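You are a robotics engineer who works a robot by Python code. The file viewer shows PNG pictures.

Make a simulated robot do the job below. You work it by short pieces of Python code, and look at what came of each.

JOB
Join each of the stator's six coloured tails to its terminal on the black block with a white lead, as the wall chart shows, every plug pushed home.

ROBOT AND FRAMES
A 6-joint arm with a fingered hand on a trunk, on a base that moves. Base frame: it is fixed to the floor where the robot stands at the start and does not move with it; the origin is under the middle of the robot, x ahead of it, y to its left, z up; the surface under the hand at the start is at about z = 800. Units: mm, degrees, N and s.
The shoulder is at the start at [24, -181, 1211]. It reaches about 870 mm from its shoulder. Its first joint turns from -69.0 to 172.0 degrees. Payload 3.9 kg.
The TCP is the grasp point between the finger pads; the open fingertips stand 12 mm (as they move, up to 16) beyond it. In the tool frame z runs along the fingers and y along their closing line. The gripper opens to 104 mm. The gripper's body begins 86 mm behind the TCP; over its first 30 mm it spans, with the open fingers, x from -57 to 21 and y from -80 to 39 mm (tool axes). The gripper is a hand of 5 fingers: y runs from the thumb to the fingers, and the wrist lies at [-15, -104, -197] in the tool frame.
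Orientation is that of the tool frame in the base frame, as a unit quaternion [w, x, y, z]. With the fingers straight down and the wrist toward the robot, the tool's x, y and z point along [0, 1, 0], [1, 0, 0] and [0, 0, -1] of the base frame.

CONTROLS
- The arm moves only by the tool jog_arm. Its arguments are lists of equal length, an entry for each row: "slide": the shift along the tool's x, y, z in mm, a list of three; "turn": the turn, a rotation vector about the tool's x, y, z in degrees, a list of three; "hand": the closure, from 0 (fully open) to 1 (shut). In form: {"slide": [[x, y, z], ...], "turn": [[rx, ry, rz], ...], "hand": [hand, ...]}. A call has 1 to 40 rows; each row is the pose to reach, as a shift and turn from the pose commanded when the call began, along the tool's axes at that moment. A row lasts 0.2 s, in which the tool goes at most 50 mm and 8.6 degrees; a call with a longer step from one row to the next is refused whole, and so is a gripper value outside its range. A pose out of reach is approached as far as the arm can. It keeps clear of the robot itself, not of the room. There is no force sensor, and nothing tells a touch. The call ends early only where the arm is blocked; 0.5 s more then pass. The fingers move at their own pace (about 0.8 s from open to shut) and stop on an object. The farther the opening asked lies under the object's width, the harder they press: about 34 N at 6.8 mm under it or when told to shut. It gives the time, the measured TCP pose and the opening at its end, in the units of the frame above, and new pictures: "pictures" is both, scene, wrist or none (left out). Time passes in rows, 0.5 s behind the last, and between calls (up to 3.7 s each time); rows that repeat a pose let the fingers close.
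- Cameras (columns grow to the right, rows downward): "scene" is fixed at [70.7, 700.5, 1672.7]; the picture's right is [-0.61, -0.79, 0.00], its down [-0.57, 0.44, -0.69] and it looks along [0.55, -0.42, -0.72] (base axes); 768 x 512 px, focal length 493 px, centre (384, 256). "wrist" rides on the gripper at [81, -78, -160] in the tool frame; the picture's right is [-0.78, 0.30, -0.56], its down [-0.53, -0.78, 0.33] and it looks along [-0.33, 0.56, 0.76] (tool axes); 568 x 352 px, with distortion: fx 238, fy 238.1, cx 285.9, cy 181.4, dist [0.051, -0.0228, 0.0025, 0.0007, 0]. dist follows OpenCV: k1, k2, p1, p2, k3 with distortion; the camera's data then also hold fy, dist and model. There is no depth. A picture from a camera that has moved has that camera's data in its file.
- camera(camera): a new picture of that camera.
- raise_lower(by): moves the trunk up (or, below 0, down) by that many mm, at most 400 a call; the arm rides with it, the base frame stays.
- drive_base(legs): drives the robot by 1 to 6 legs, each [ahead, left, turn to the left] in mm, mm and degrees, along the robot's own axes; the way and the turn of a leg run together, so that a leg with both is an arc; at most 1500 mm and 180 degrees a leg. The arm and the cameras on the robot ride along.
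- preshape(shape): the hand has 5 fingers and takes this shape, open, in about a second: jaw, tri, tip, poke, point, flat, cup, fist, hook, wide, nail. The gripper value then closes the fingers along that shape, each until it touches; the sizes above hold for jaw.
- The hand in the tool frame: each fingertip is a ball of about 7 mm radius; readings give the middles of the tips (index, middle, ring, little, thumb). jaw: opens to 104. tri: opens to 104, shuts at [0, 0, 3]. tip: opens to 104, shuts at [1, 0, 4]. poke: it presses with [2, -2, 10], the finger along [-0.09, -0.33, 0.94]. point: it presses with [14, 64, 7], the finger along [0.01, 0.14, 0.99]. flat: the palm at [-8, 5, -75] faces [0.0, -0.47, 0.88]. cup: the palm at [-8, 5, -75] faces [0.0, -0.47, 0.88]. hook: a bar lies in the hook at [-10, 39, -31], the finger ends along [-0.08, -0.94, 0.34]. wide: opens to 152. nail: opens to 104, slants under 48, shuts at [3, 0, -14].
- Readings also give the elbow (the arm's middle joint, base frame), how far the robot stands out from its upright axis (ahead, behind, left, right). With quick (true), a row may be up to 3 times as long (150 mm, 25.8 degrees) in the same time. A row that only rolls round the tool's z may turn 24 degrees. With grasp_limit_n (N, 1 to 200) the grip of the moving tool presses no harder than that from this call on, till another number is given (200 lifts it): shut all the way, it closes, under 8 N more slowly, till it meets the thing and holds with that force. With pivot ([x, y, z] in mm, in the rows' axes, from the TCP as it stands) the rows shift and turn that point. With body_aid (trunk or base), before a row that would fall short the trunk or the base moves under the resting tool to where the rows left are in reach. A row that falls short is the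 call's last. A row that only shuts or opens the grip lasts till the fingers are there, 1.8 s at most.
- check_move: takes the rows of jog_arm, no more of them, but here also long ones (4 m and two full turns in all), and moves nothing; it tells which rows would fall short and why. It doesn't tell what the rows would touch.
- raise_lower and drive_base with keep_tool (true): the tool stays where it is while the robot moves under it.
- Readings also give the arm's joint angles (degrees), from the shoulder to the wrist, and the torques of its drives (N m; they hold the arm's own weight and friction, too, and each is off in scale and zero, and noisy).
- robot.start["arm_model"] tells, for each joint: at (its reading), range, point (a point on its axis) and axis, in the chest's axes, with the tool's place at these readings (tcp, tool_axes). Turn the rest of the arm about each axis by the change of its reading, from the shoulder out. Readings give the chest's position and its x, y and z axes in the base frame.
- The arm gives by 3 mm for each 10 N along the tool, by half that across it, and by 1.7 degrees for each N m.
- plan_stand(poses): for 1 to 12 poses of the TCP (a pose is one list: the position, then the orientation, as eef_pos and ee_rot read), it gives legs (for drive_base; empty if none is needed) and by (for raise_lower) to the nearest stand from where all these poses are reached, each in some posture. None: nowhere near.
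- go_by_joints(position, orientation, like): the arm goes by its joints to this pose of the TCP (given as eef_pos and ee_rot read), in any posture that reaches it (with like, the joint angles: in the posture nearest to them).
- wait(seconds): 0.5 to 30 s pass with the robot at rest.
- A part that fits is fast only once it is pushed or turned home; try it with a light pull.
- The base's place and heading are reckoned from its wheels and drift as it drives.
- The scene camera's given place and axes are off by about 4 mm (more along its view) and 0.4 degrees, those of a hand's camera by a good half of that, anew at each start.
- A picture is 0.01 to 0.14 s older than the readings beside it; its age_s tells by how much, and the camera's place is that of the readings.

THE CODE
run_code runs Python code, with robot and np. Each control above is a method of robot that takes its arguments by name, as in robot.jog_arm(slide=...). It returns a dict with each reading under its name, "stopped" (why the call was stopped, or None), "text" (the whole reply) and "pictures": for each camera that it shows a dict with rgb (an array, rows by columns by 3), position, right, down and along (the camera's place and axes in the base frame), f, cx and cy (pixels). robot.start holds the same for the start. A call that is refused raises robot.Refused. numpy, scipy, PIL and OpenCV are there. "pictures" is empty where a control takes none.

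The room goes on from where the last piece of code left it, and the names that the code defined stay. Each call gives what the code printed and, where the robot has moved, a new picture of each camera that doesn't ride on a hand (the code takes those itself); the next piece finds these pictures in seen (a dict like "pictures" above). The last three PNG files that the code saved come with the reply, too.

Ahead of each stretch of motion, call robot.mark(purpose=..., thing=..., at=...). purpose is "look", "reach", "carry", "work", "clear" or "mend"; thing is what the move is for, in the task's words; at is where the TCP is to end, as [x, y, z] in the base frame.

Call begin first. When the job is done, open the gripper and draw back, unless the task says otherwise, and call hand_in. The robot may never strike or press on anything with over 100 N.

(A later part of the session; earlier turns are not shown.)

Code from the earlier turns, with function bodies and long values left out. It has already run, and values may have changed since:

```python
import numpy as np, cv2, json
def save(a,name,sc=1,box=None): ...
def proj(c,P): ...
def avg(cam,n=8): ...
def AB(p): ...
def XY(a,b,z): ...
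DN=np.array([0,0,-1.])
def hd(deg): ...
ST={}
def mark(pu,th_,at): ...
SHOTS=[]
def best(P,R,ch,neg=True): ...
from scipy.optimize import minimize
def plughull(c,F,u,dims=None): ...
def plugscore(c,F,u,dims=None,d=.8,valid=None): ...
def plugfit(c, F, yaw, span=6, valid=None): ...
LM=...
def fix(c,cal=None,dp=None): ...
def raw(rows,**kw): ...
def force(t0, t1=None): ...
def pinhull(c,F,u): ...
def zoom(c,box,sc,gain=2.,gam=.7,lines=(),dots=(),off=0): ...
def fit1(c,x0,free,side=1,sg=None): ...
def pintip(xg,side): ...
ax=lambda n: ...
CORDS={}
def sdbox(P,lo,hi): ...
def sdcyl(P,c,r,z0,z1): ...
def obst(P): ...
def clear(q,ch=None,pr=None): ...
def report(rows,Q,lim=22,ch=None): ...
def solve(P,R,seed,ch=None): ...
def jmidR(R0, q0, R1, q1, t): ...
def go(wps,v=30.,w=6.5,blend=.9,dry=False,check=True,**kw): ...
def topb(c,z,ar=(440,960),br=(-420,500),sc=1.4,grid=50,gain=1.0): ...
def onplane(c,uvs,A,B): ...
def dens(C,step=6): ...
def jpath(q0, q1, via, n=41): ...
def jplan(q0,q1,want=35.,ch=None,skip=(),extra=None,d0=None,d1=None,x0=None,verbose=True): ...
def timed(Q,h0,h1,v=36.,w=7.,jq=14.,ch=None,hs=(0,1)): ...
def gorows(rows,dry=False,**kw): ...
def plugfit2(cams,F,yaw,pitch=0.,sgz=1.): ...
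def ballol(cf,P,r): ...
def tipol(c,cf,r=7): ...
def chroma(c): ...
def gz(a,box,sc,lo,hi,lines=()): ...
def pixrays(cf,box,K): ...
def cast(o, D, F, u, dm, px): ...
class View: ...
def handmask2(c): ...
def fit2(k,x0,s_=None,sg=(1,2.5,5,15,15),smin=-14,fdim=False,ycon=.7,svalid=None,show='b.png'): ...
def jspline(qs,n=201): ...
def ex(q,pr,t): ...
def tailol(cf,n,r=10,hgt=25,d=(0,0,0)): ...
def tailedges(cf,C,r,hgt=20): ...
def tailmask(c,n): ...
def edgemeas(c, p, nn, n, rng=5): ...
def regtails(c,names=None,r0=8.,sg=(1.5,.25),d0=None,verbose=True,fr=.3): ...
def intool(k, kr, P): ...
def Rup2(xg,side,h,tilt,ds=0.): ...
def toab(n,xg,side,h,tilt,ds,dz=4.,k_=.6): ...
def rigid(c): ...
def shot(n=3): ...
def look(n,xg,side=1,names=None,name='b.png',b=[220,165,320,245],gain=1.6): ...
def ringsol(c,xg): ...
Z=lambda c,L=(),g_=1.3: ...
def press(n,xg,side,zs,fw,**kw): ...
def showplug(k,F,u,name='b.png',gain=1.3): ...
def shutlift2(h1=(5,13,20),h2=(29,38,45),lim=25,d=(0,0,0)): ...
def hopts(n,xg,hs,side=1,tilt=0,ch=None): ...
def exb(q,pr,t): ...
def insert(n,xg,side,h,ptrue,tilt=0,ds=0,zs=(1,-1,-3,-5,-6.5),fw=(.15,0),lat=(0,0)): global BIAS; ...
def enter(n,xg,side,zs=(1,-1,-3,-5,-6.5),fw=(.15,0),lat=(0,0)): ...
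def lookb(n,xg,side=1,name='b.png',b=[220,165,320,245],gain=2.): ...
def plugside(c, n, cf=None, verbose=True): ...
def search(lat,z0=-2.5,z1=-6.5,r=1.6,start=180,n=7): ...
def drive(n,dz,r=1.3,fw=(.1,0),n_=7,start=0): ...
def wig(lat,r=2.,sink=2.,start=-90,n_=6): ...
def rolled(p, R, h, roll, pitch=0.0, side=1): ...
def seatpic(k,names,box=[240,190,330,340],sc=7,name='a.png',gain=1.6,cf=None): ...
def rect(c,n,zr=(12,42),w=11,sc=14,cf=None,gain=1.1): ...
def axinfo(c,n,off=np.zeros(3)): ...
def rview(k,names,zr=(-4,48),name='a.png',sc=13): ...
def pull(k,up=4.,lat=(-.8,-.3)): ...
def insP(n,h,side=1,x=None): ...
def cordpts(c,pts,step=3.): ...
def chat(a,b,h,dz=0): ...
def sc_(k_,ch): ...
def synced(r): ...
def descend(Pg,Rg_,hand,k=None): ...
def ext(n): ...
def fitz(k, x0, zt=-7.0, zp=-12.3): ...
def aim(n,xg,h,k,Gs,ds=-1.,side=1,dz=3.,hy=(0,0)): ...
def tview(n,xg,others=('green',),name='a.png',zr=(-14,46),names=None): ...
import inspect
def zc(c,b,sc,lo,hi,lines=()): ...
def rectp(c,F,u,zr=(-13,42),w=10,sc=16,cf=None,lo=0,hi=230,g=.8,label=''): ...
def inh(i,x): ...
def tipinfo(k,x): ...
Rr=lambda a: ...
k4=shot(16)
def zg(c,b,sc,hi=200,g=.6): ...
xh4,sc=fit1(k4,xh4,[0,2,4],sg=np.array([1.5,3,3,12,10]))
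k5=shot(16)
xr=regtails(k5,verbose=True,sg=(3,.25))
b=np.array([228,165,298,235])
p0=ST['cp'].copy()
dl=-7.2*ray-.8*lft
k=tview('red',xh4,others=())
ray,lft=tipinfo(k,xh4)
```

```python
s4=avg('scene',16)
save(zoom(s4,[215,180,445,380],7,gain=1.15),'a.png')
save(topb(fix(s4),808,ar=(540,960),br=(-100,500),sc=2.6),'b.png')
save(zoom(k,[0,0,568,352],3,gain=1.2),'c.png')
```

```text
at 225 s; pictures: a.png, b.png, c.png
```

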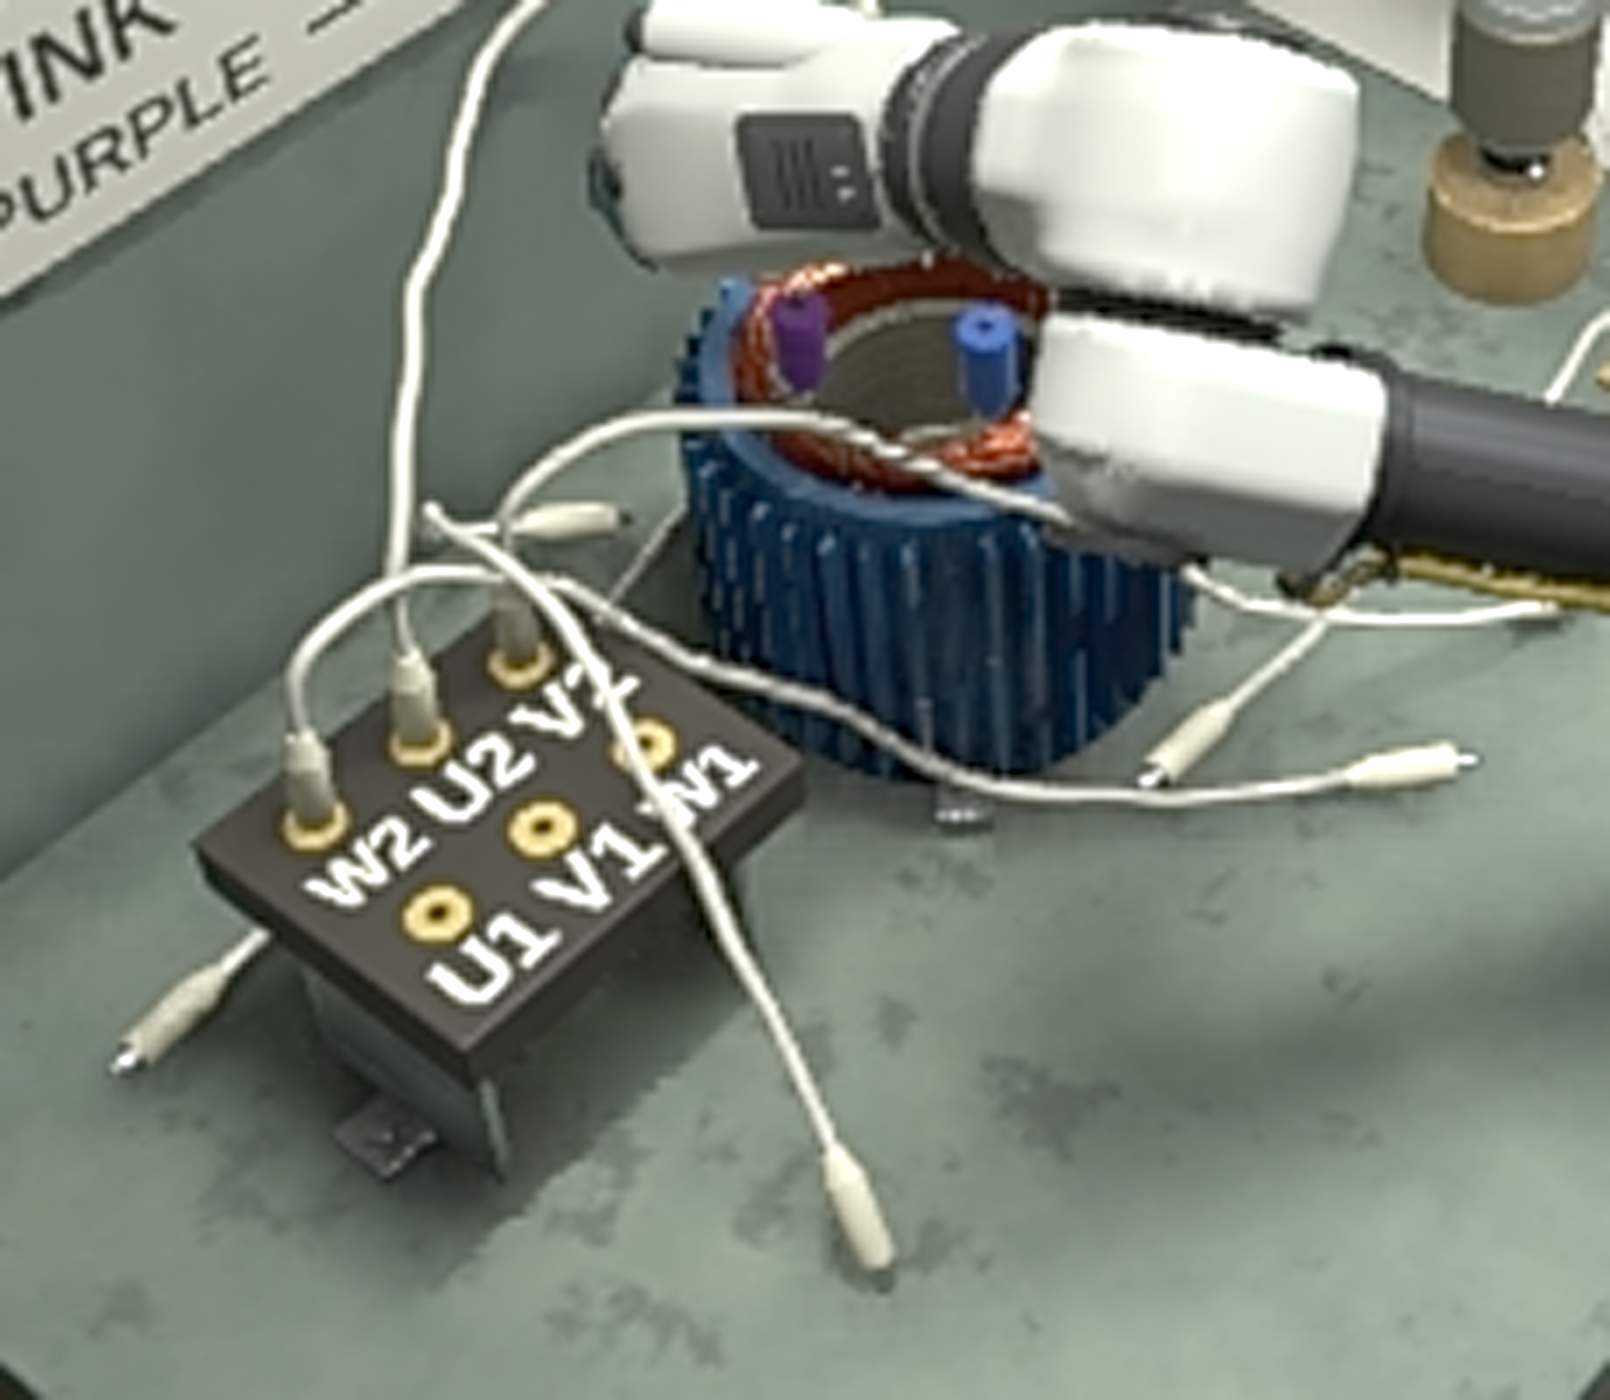

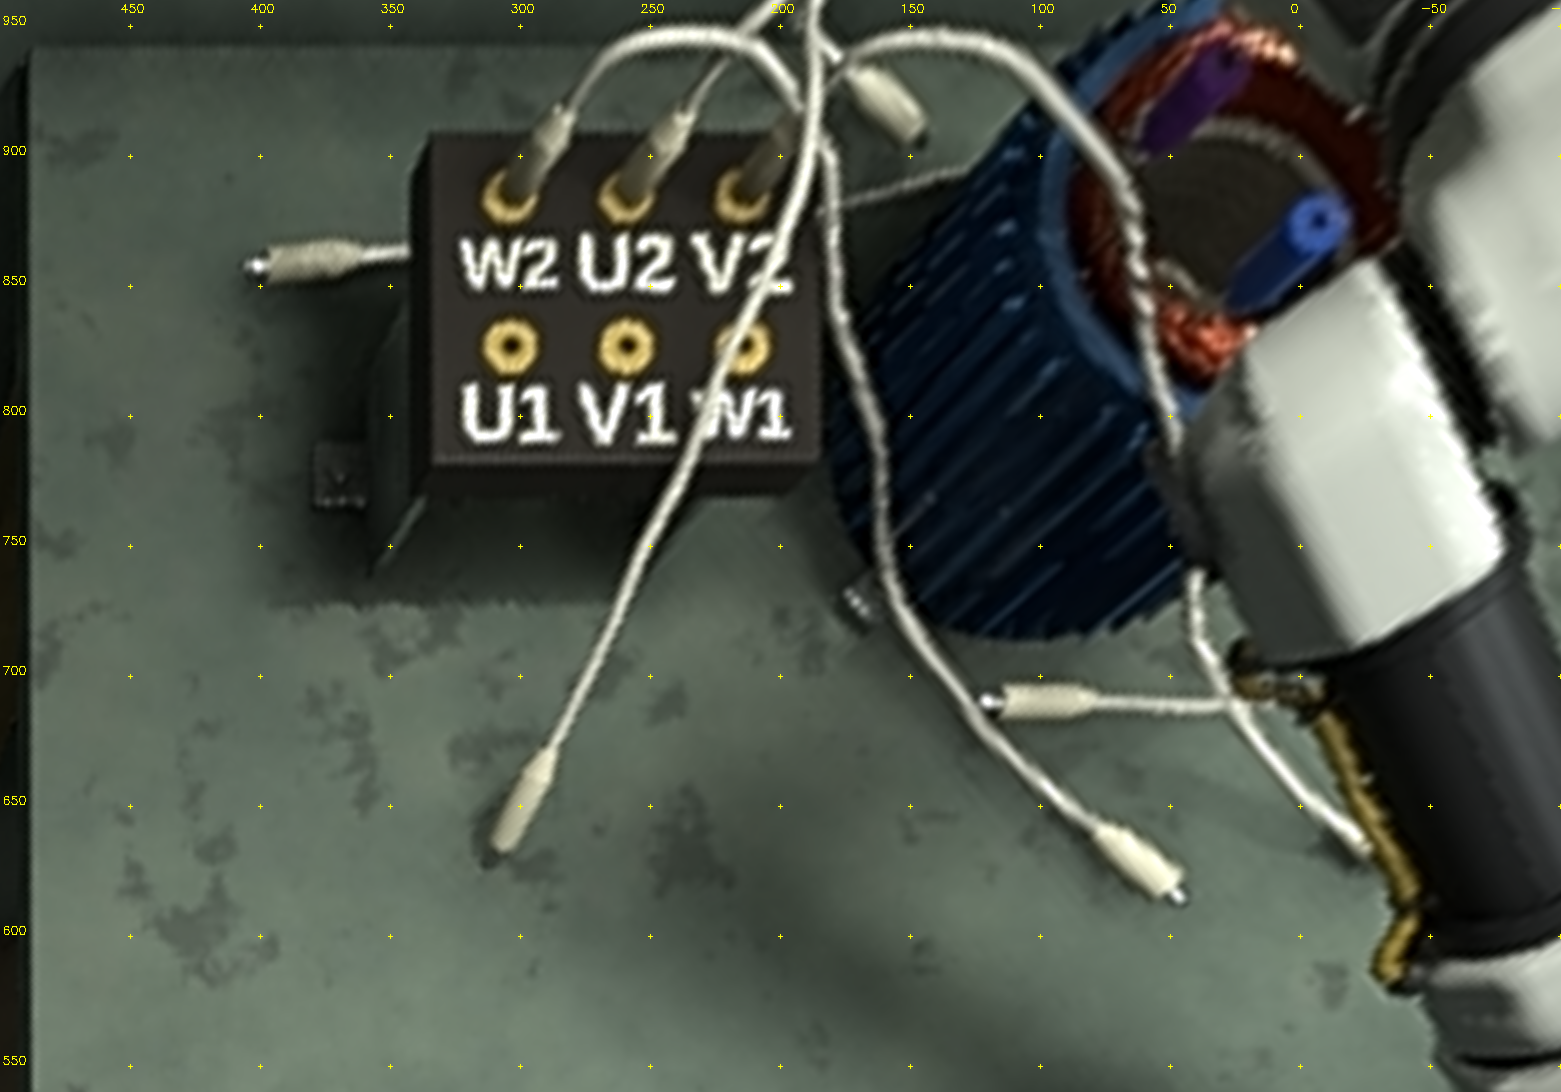

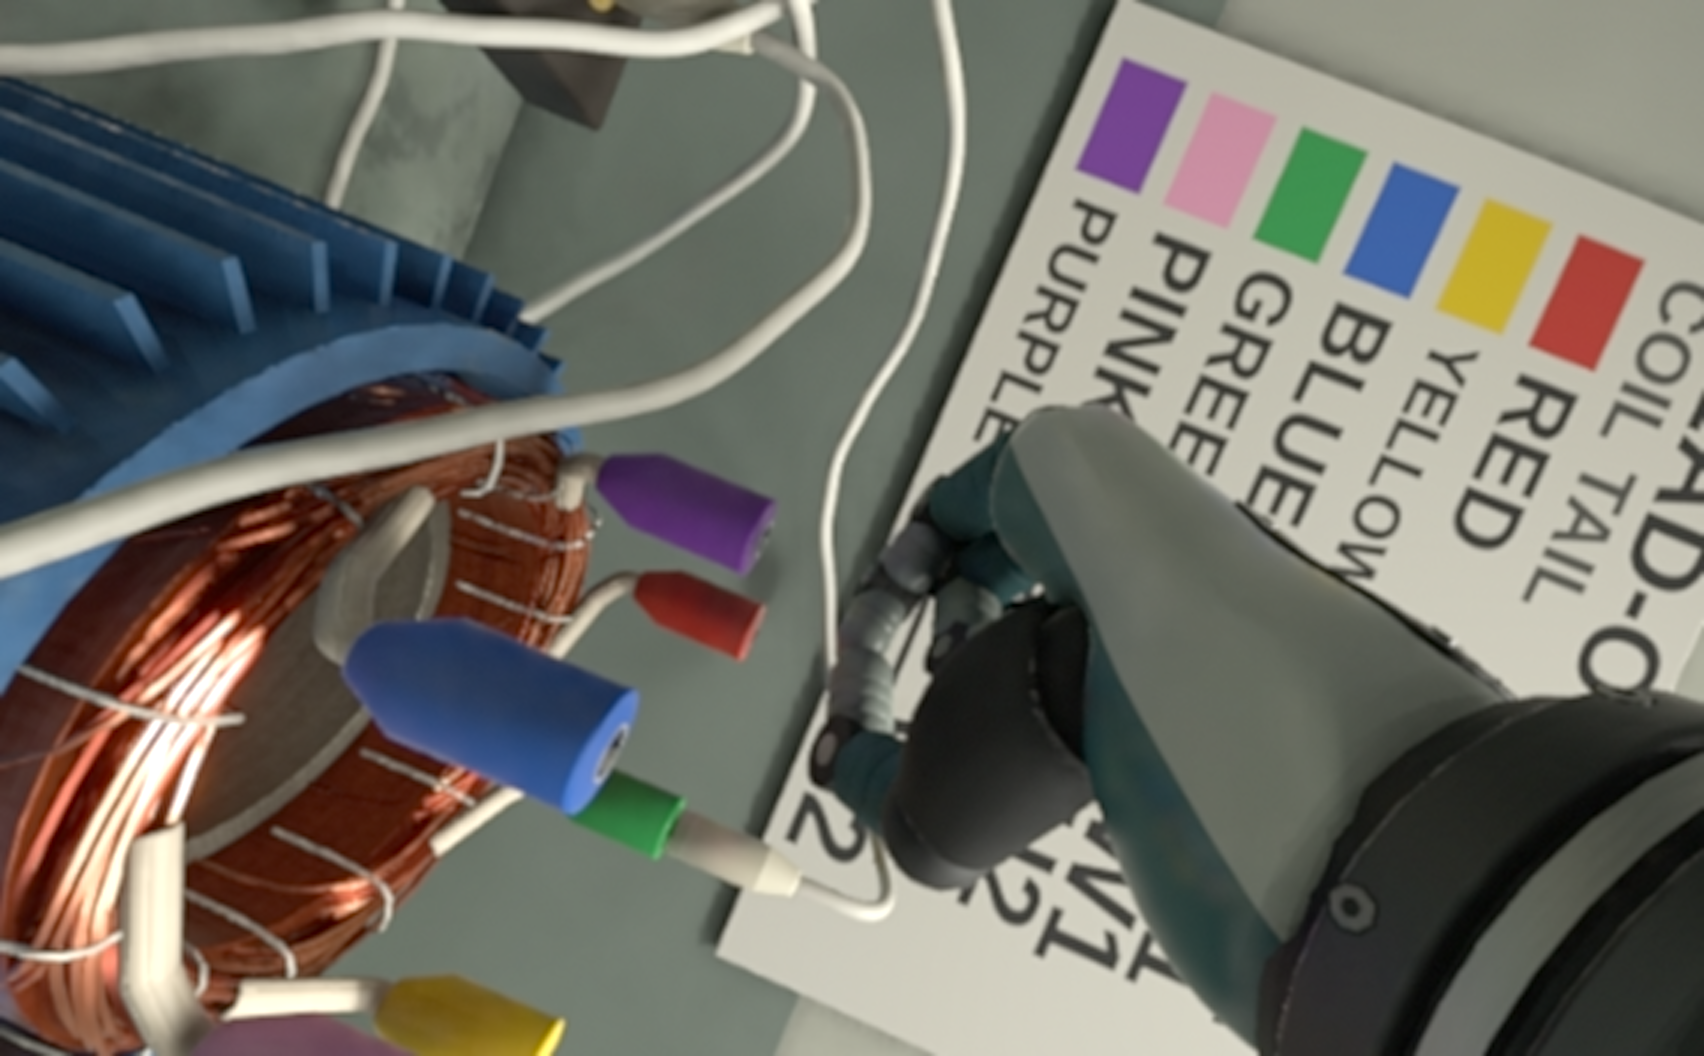

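```python
b=np.array([250,180,310,240])
save(np.vstack([np.hstack([zg(SHOTS[i],b,8) for i in r]) for r in ((8,9,10,12),(17,18,19,21),(27,28,30,34))]),'a.png')
save(np.vstack([np.hstack([zg(SHOTS[i],b,8) for i in r]) for r in ((40,41,42,47),(52,59,63,67),(76,77,78,81))]),'b.png')
```

```text
at 225 s; pictures: a.png, b.png
```

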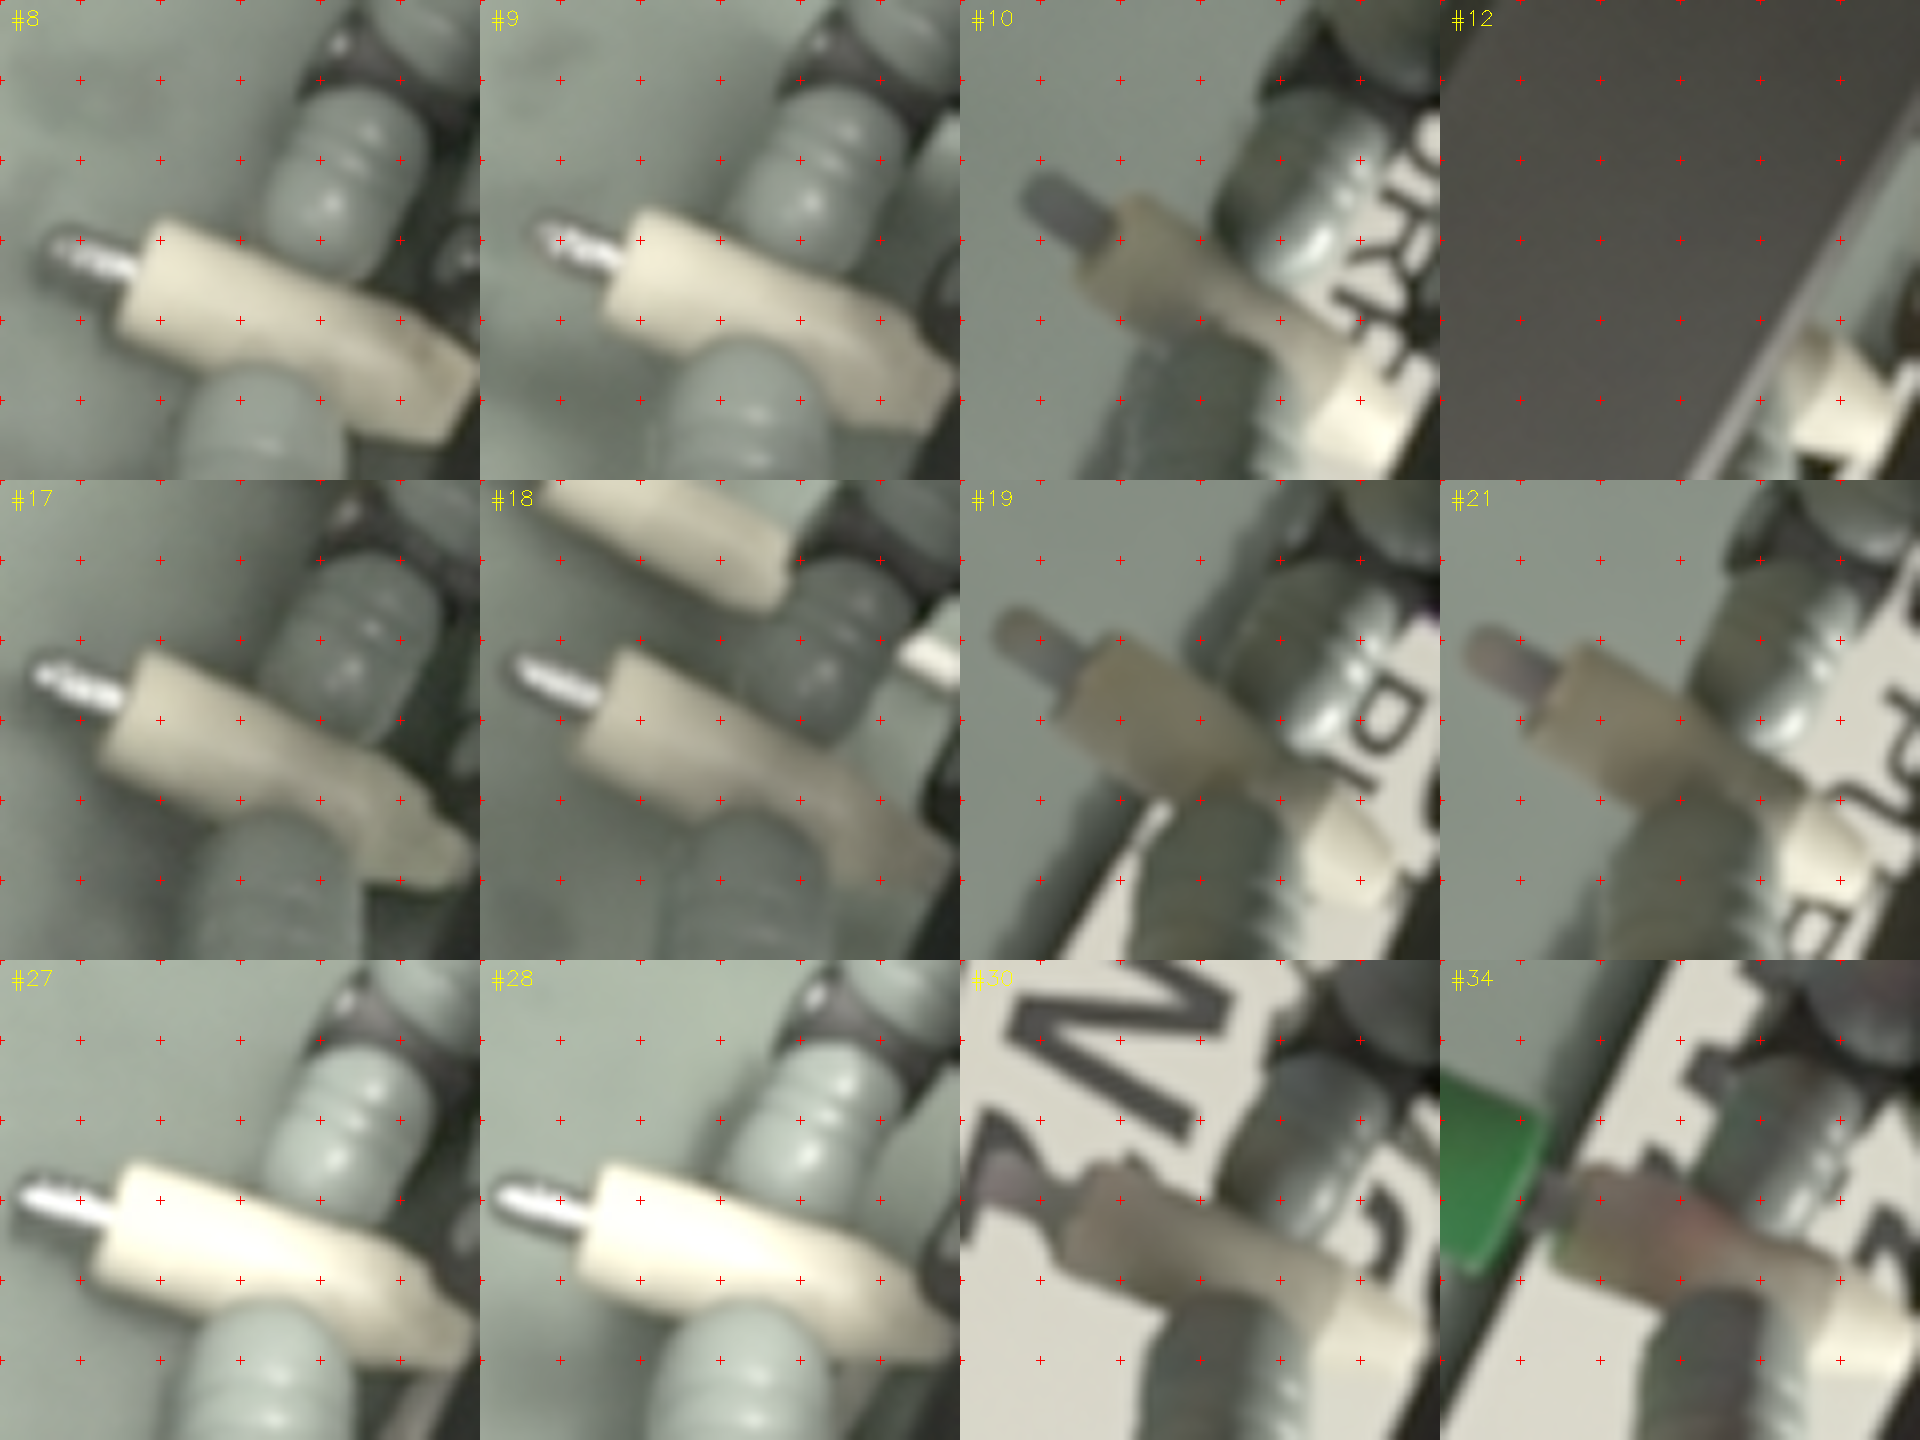

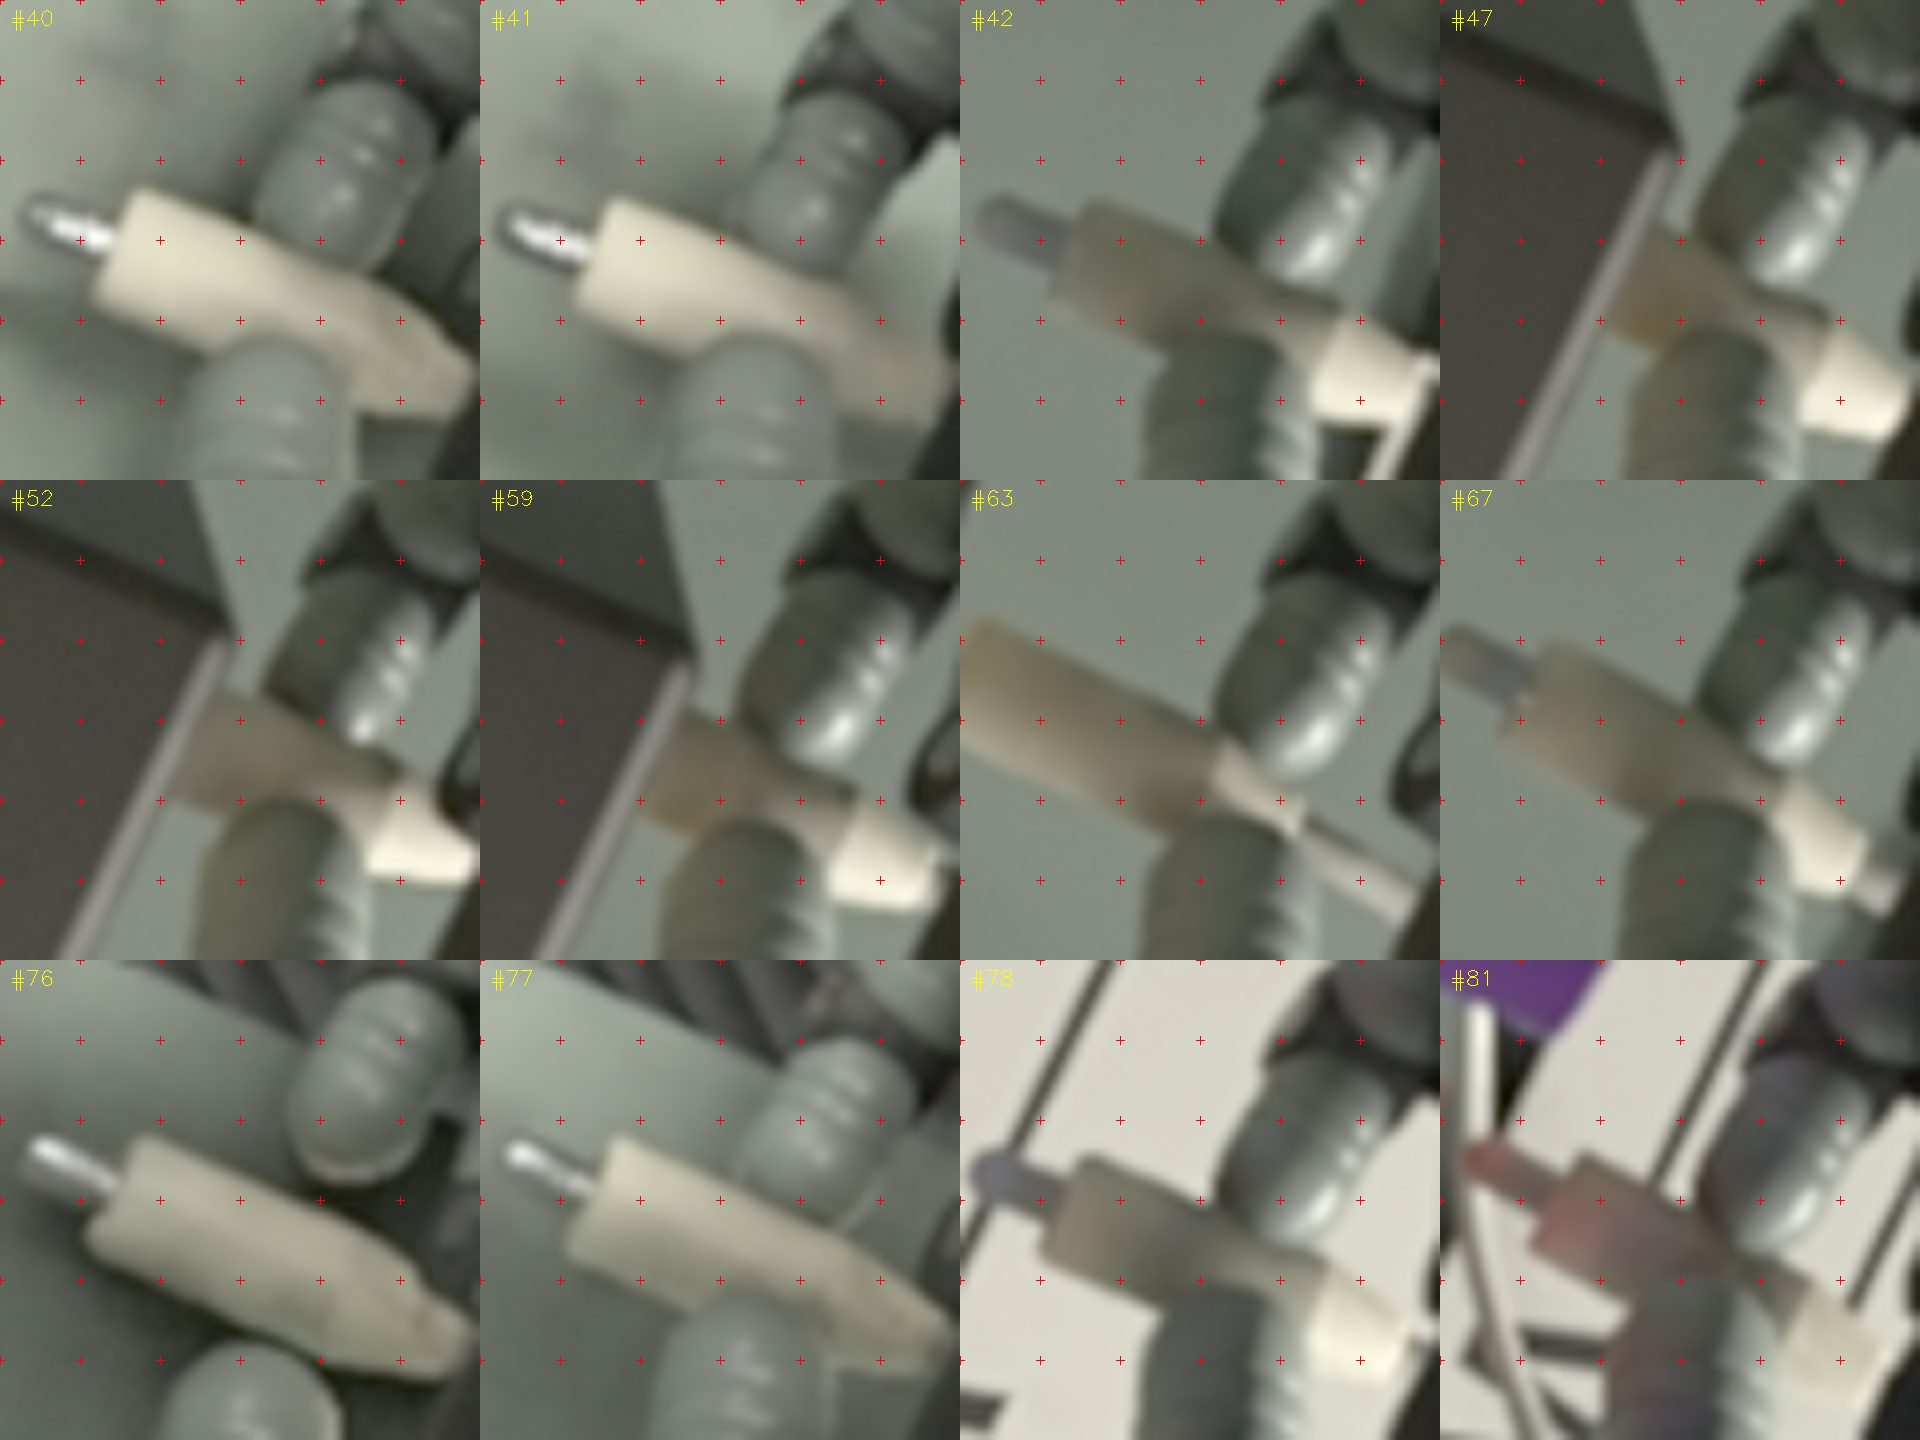

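```python
sf=fix(s4);print(AB(sf['position']))
def uvec(yaw,pit):return hd(yaw)*np.cos(np.radians(pit))+DN*np.sin(np.radians(pit))
def fL(x,d):
    u=uvec(x[2],x[3]);F=XY(x[0],x[1],802+2.6)-7*u;return -plugscore(s4 if False else sf,F,u,d=d)
res_=[]
for yaw in(160,175,190):
  for pit in(25,40,55):
    x=np.array([630,311,yaw,pit],float)
    for d in(1.3,.8):x=minimize(fL,x,args=(d,),method='Nelder-Mead',options=dict(initial_simplex=x+np.vstack([np.zeros(4),np.diag([2,2,6,6.])]),xatol=.03,fatol=.01)).x
    res_.append((fL(x,.8),x))
res_.sort(key=lambda t:t[0])
for f_,x in res_[:5]:print(round(f_,1),x)
x=res_[0][1];uL=uvec(x[2],x[3]);FL1=XY(x[0],x[1],804.6)-7*uL
uv=proj(sf,FL1)[0];b=[int(uv[0])-25,int(uv[1])-35,int(uv[0])+20,int(uv[1])+12]
save(np.hstack([zoom(s4,b,16,gain=1.2),zoom(s4,b,16,gain=1.2,lines=[plughull(sf,FL1,uL),pinhull(sf,FL1,uL)])]),'a.png')
print(AB(FL1),AB(FL1-36*uL))
# the other plugs
for nm,F0,y0 in(('R3',XY(618,48,808),-130),('L5',XY(691,113,808),90)):
    F_,yw,sc=plugfit(sf,F0,y0);print(nm,AB(F_),round(yw),round(sc))
```

```text
[ 228.2  666.9 1672. ]
-89.1 [632.5 308.5 152.1   2.7]
-88.0 [632.9 308.2 168.9  63.2]
-87.9 [633.  308.  169.7  64.3]
-87.9 [633.  308.  169.6  64.3]
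-87.9 [633.  308.  169.7  64.3]
[638.7 305.2 804.9] [670.5 288.4 806.6]
R3 [619.7  49.7 808. ] -128 114
L5 [690.6 112.  808. ] 90 96
at 225 s; pictures: a.png
```

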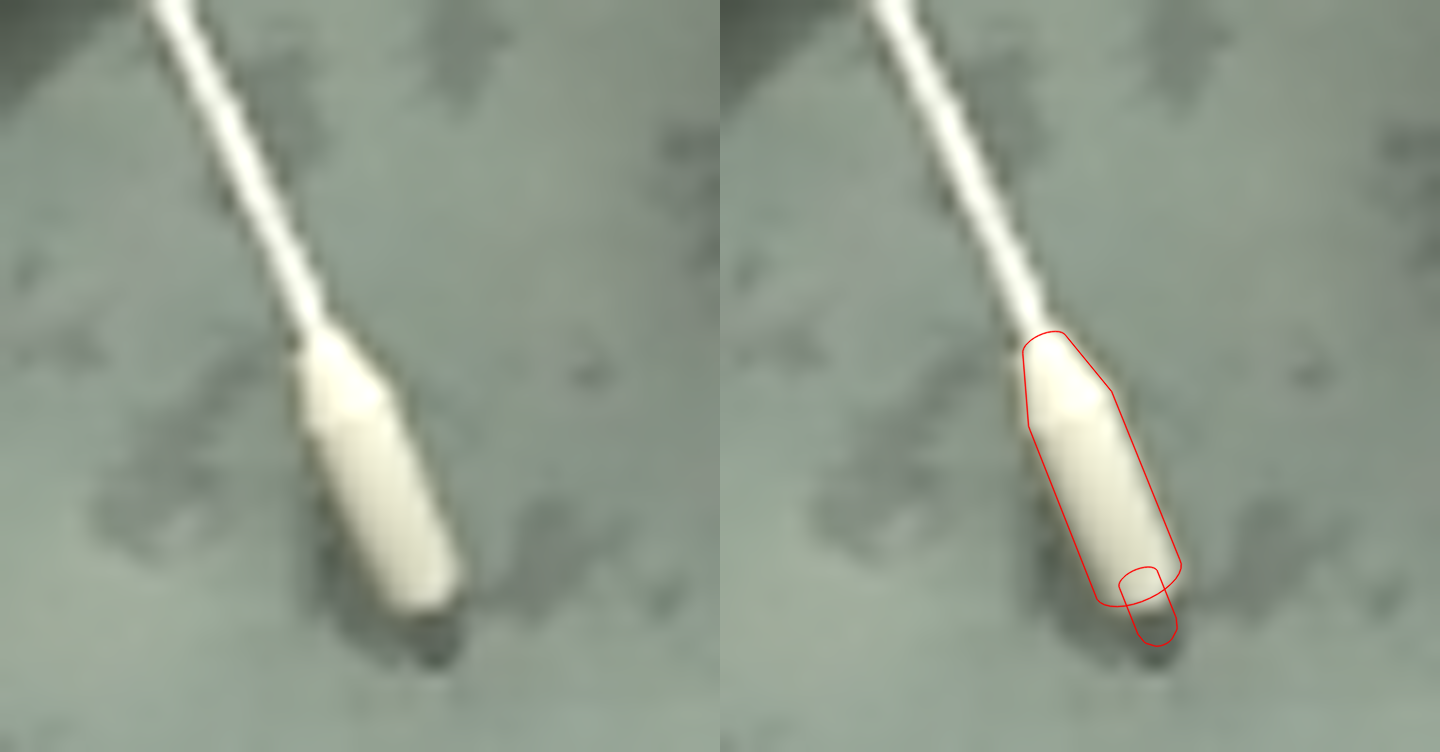

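```python
def Rgrip(u,th):
    w=DN-u*(u@DN);w/=np.linalg.norm(w);t=np.radians(th);x=u*np.cos(t)-w*np.sin(t);z=u*np.sin(t)+w*np.cos(t);return np.stack([x,np.cross(z,x),z],1)
def Rhp(h,p):
    # hand heading h, nose down by p, thumb on the right
    z=hd(h)*np.cos(np.radians(p))+DN*np.sin(np.radians(p));y=hd(h+90);return np.stack([np.cross(y,z),y,z],1)
def poly(pts,step=6):
    pts=np.array([XY(*p) for p in pts]);s=np.r_[0,np.cumsum(np.linalg.norm(np.diff(pts,axis=0),axis=1))];t=np.arange(0,s[-1],step);return np.stack([np.interp(t,s,pts[:,j]) for j in range(3)],1)
print(list(CORDS),AB(CORDS['V2'][0]),CORDS['V2'][0])
PIN=np.array([3,-1.5,-13.])
uL=uvec(158,30);GL=XY(632.5,308.5,804.6)-26*uL;RL=Rgrip(uL,15);print(AB(GL),np.abs(RL-Rhp(-22,75)).max())
ch=ST['ch'];print('pick',best(GL-RL@PIN,RL,ch))
for pos in((680,280,1440),(640,280,1400),(600,260,1380),(560,260,1340),(520,260,1300)):
    print(pos,[(h,p,best(XY(*pos),Rhp(h,p),ch)[0]) for h in(-20,0,20) for p in(15,35,55,75)])
for n,hs in(('U1',(10,25,35)),('red',(-45,-35,-25,-15))):
  for h in hs:
    o=[]
    for p in(15,25,35,45):
        R=Rhp(h,p);P=LM[n]-R@np.array([30.5,-1.5,-5.5]);b_=best(P,R,ch);o.append((p,b_[0],None if b_[1] is None else b_[1].round().astype(int).tolist()))
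    print(n,h,o)
```

```text
['V2', 'G', 'W2'] [851.5  68.7 933.9] [813.7 259.8 933.9]
[653.4 300.1 817.6] 3.0531133177191805e-16
pick (17, array([ 12.5,   6.5, 100.9,   7.7, -71.8, -25.5]))
(680, 280, 1440) [(-20, 15, 10), (-20, 35, -1), (-20, 55, -12), (-20, 75, -17), (0, 15, 1), (0, 35, -10), (0, 55, -17), (0, 75, -19), (20, 15, 1), (20, 35, -11), (20, 55, -18), (20, 75, -20)]
(640, 280, 1400) [(-20, 15, 1), (-20, 35, -4), (-20, 55, -18), (-20, 75, -26), (0, 15, 0), (0, 35, -15), (0, 55, -24), (0, 75, -27), (20, 15, -3), (20, 35, -15), (20, 55, -22), (20, 75, -26)]
(600, 260, 1380) [(-20, 15, -6), (-20, 35, -7), (-20, 55, -24), (-20, 75, -35), (0, 15, -4), (0, 35, -22), (0, 55, -33), (0, 75, -34), (20, 15, -10), (20, 35, -20), (20, 55, -25), (20, 75, -27)]
(560, 260, 1340) [(-20, 15, -29), (-20, 35, -5), (-20, 55, -26), (-20, 75, -40), (0, 15, -9), (0, 35, -22), (0, 55, -37), (0, 75, -36), (20, 15, -20), (20, 35, -27), (20, 55, -26), (20, 75, -25)]
(520, 260, 1300) [(-20, 15, -99), (-20, 35, -23), (-20, 55, -22), (-20, 75, -43), (0, 15, -42), (0, 35, -16), (0, 55, -38), (0, 75, -38), (20, 15, -22), (20, 35, -38), (20, 55, -27), (20, 75, -21)]
U1 10 [(15, 22, [14, 10, 97, 11, -31, -82]), (25, 27, [18, 12, 97, 15, -43, -77]), (35, 33, [23, 14, 95, 20, -53, -73]), (45, 39, [28, 16, 92, 25, -62, -69])]
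U1 25 [(15, 26, [14, 21, 99, 45, -34, -103]), (25, 37, [18, 22, 97, 43, -45, -95]), (35, 45, [24, 22, 94, 44, -56, -89]), (45, 45, [30, 22, 89, 45, -66, -85])]
U1 35 [(15, 30, [15, 28, 96, 68, -38, -119]), (25, 40, [20, 28, 94, 62, -49, -108]), (35, 49, [26, 26, 90, 58, -60, -100]), (45, 45, [33, 25, 84, 56, -70, -96])]
red -45 [(15, 43, [20, 23, 91, -42, -61, -20]), (25, 47, [22, 25, 94, -29, -68, -21]), (35, 41, [23, 29, 96, -16, -73, -20]), (45, 37, [25, 34, 97, -3, -78, -16])]
red -35 [(15, 46, [14, 28, 97, -32, -55, -23]), (25, 44, [16, 32, 100, -18, -62, -24]), (35, 43, [18, 36, 101, -5, -68, -23]), (45, 42, [20, 41, 100, 8, -72, -20])]
red -25 [(15, 40, [8, 36, 102, -21, -48, -24]), (25, 40, [10, 39, 104, -7, -55, -26]), (35, 39, [13, 44, 104, 7, -61, -25]), (45, 41, [16, 48, 102, 20, -65, -24])]
red -15 [(15, 30, [1, 45, 104, -13, -39, -21]), (25, 37, [3, 49, 106, 3, -46, -25]), (35, 38, [7, 53, 106, 19, -51, -27]), (45, 41, [12, 56, 103, 33, -56, -29])]
at 225 s; pictures: none, as the robot has not moved
```

```python
def polyb(pts,step=6):
    pts=np.array(pts,float);s=np.r_[0,np.cumsum(np.linalg.norm(np.diff(pts,axis=0),axis=1))];t=np.arange(0,s[-1],step);return np.stack([np.interp(t,s,pts[:,j]) for j in range(3)],1)
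def onb(c,uv,b):
    return AB(onplane(c,uv,XY(0,b,0),hd(90)))
CORDS['L1']=polyb([(690,290,840),(740,285,900),(780,288,965),(810,280,985),(850,260,960)])
RL=Rgrip(uL,22);PL=GL-RL@PIN;Ph=PL-45*RL[:,2]
wps=[(XY(805,150,1062),Rhp(-32,28),.95,22),(XY(690,225,1055),Rhp(-26,50),.85),(XY(640,290,945),Rhp(-22,76),.8),(Ph,RL,.8,22)]
rows,Q=go(wps,v=34,dry=True)
```

```text
rows 19 err 0 maxstep 6.2 margin 13.0 body 16.3 13 min|q6| 66.0 minq4 101.0 end [ 15.7  10.5 106.2  16.5 -82.1 -20.2]
  near: {'block': (18, 'cPIP', 18)}
at 225 s; pictures: scene
```

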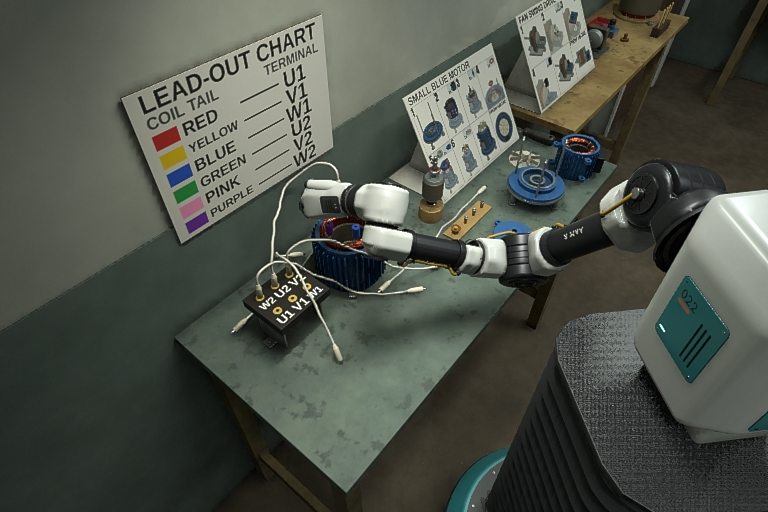

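```python
def ray(c,u,v):
    if 'dist' in c:
        K=np.array([[c['f'],0,c['cx']],[0,c.get('fy',c['f']),c['cy']],[0,0,1.]]);x,y=cv2.undistortPoints(np.array([[[u,v]]],float),K,np.array(c['dist'],float))[0,0]
    else:x,y=(u-c['cx'])/c['f'],(v-c['cy'])/c['f']
    d=x*np.array(c['right'])+y*np.array(c['down'])+np.array(c['along']);return np.array(c['position'],float),d/np.linalg.norm(d)
for c in (fix(k),sf):
    p_,d_=ray(c,100,60);print(proj(c,p_+300*d_))
import types,dis
bad=set()
for nm_,f_ in list(globals().items()):
    if isinstance(f_,types.FunctionType):
        try:src=inspect.getsource(f_)
        except Exception:continue
        import re
        for w_ in set(re.findall(r'(?<![\.\w])([A-Za-z_]\w*)\(',src)):
            if w_ in globals() and not callable(globals()[w_]) and ('def '+w_) not in src and (w_+'=lambda') not in src:bad.add((nm_,w_))
print(bad)
q_=best(PL,RL,ch)[1];print({k_:(round(v[0]),v[1]) for k_,v in clear(q_,ch,(PL,RL)).items() if v[0]<40})
```

```text
[[100.  60.]]
[[100.  60.]]
{('least_squares', 'F')}
{'bench': (9, 'itip'), 'block': (13, 'cMCP'), 'cord L1': (-3, 'cDIP')}
at 225 s; pictures: none, as the robot has not moved
```

```python
mark('mend','white lead that slipped out: take its near plug',PL)
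go(wps,v=34)
k=shot(8);kf=fix(k)
s5=avg('scene',4)
uv=proj(kf,GL)[0];b=[int(uv[0])-75,int(uv[1])-60,int(uv[0])+95,int(uv[1])+70]
Fg=GL+19*uL
save(zoom(k,b,8,gain=1.2,lines=[plughull(kf,Fg,uL),pinhull(kf,Fg,uL)]),'a.png')
save(zoom(k,[0,0,568,352],3,gain=1.2),'c.png')
```

```text
rows 19 err 0 maxstep 6.2 margin 13.0 body 16.3 13 min|q6| 66.0 minq4 101.0 end [ 15.7  10.5 106.2  16.5 -82.1 -20.2]
  near: {'block': (18, 'cPIP', 18)}
t 229.3 stopped None pos [565.6, 442.6, 851.0] AB [651.2 302.9 851. ] gap 19.8 tips [2.7, 17.1, -12.7] [1.9, -18.5, -14.5] 
  q [15.8, 10.2, 0.0, 106.9, 16.1, -82.8, -20.0] tq [9.79, 4.7, 0.8, 6.04, -0.44, 0.99, -0.06] chest [67.8, 121.8, 1236.8]
  miss [-1.5  0.5  1.3] [-0.1 -0.1 -0.1]
at 229 s; pictures: scene, a.png, c.png
```

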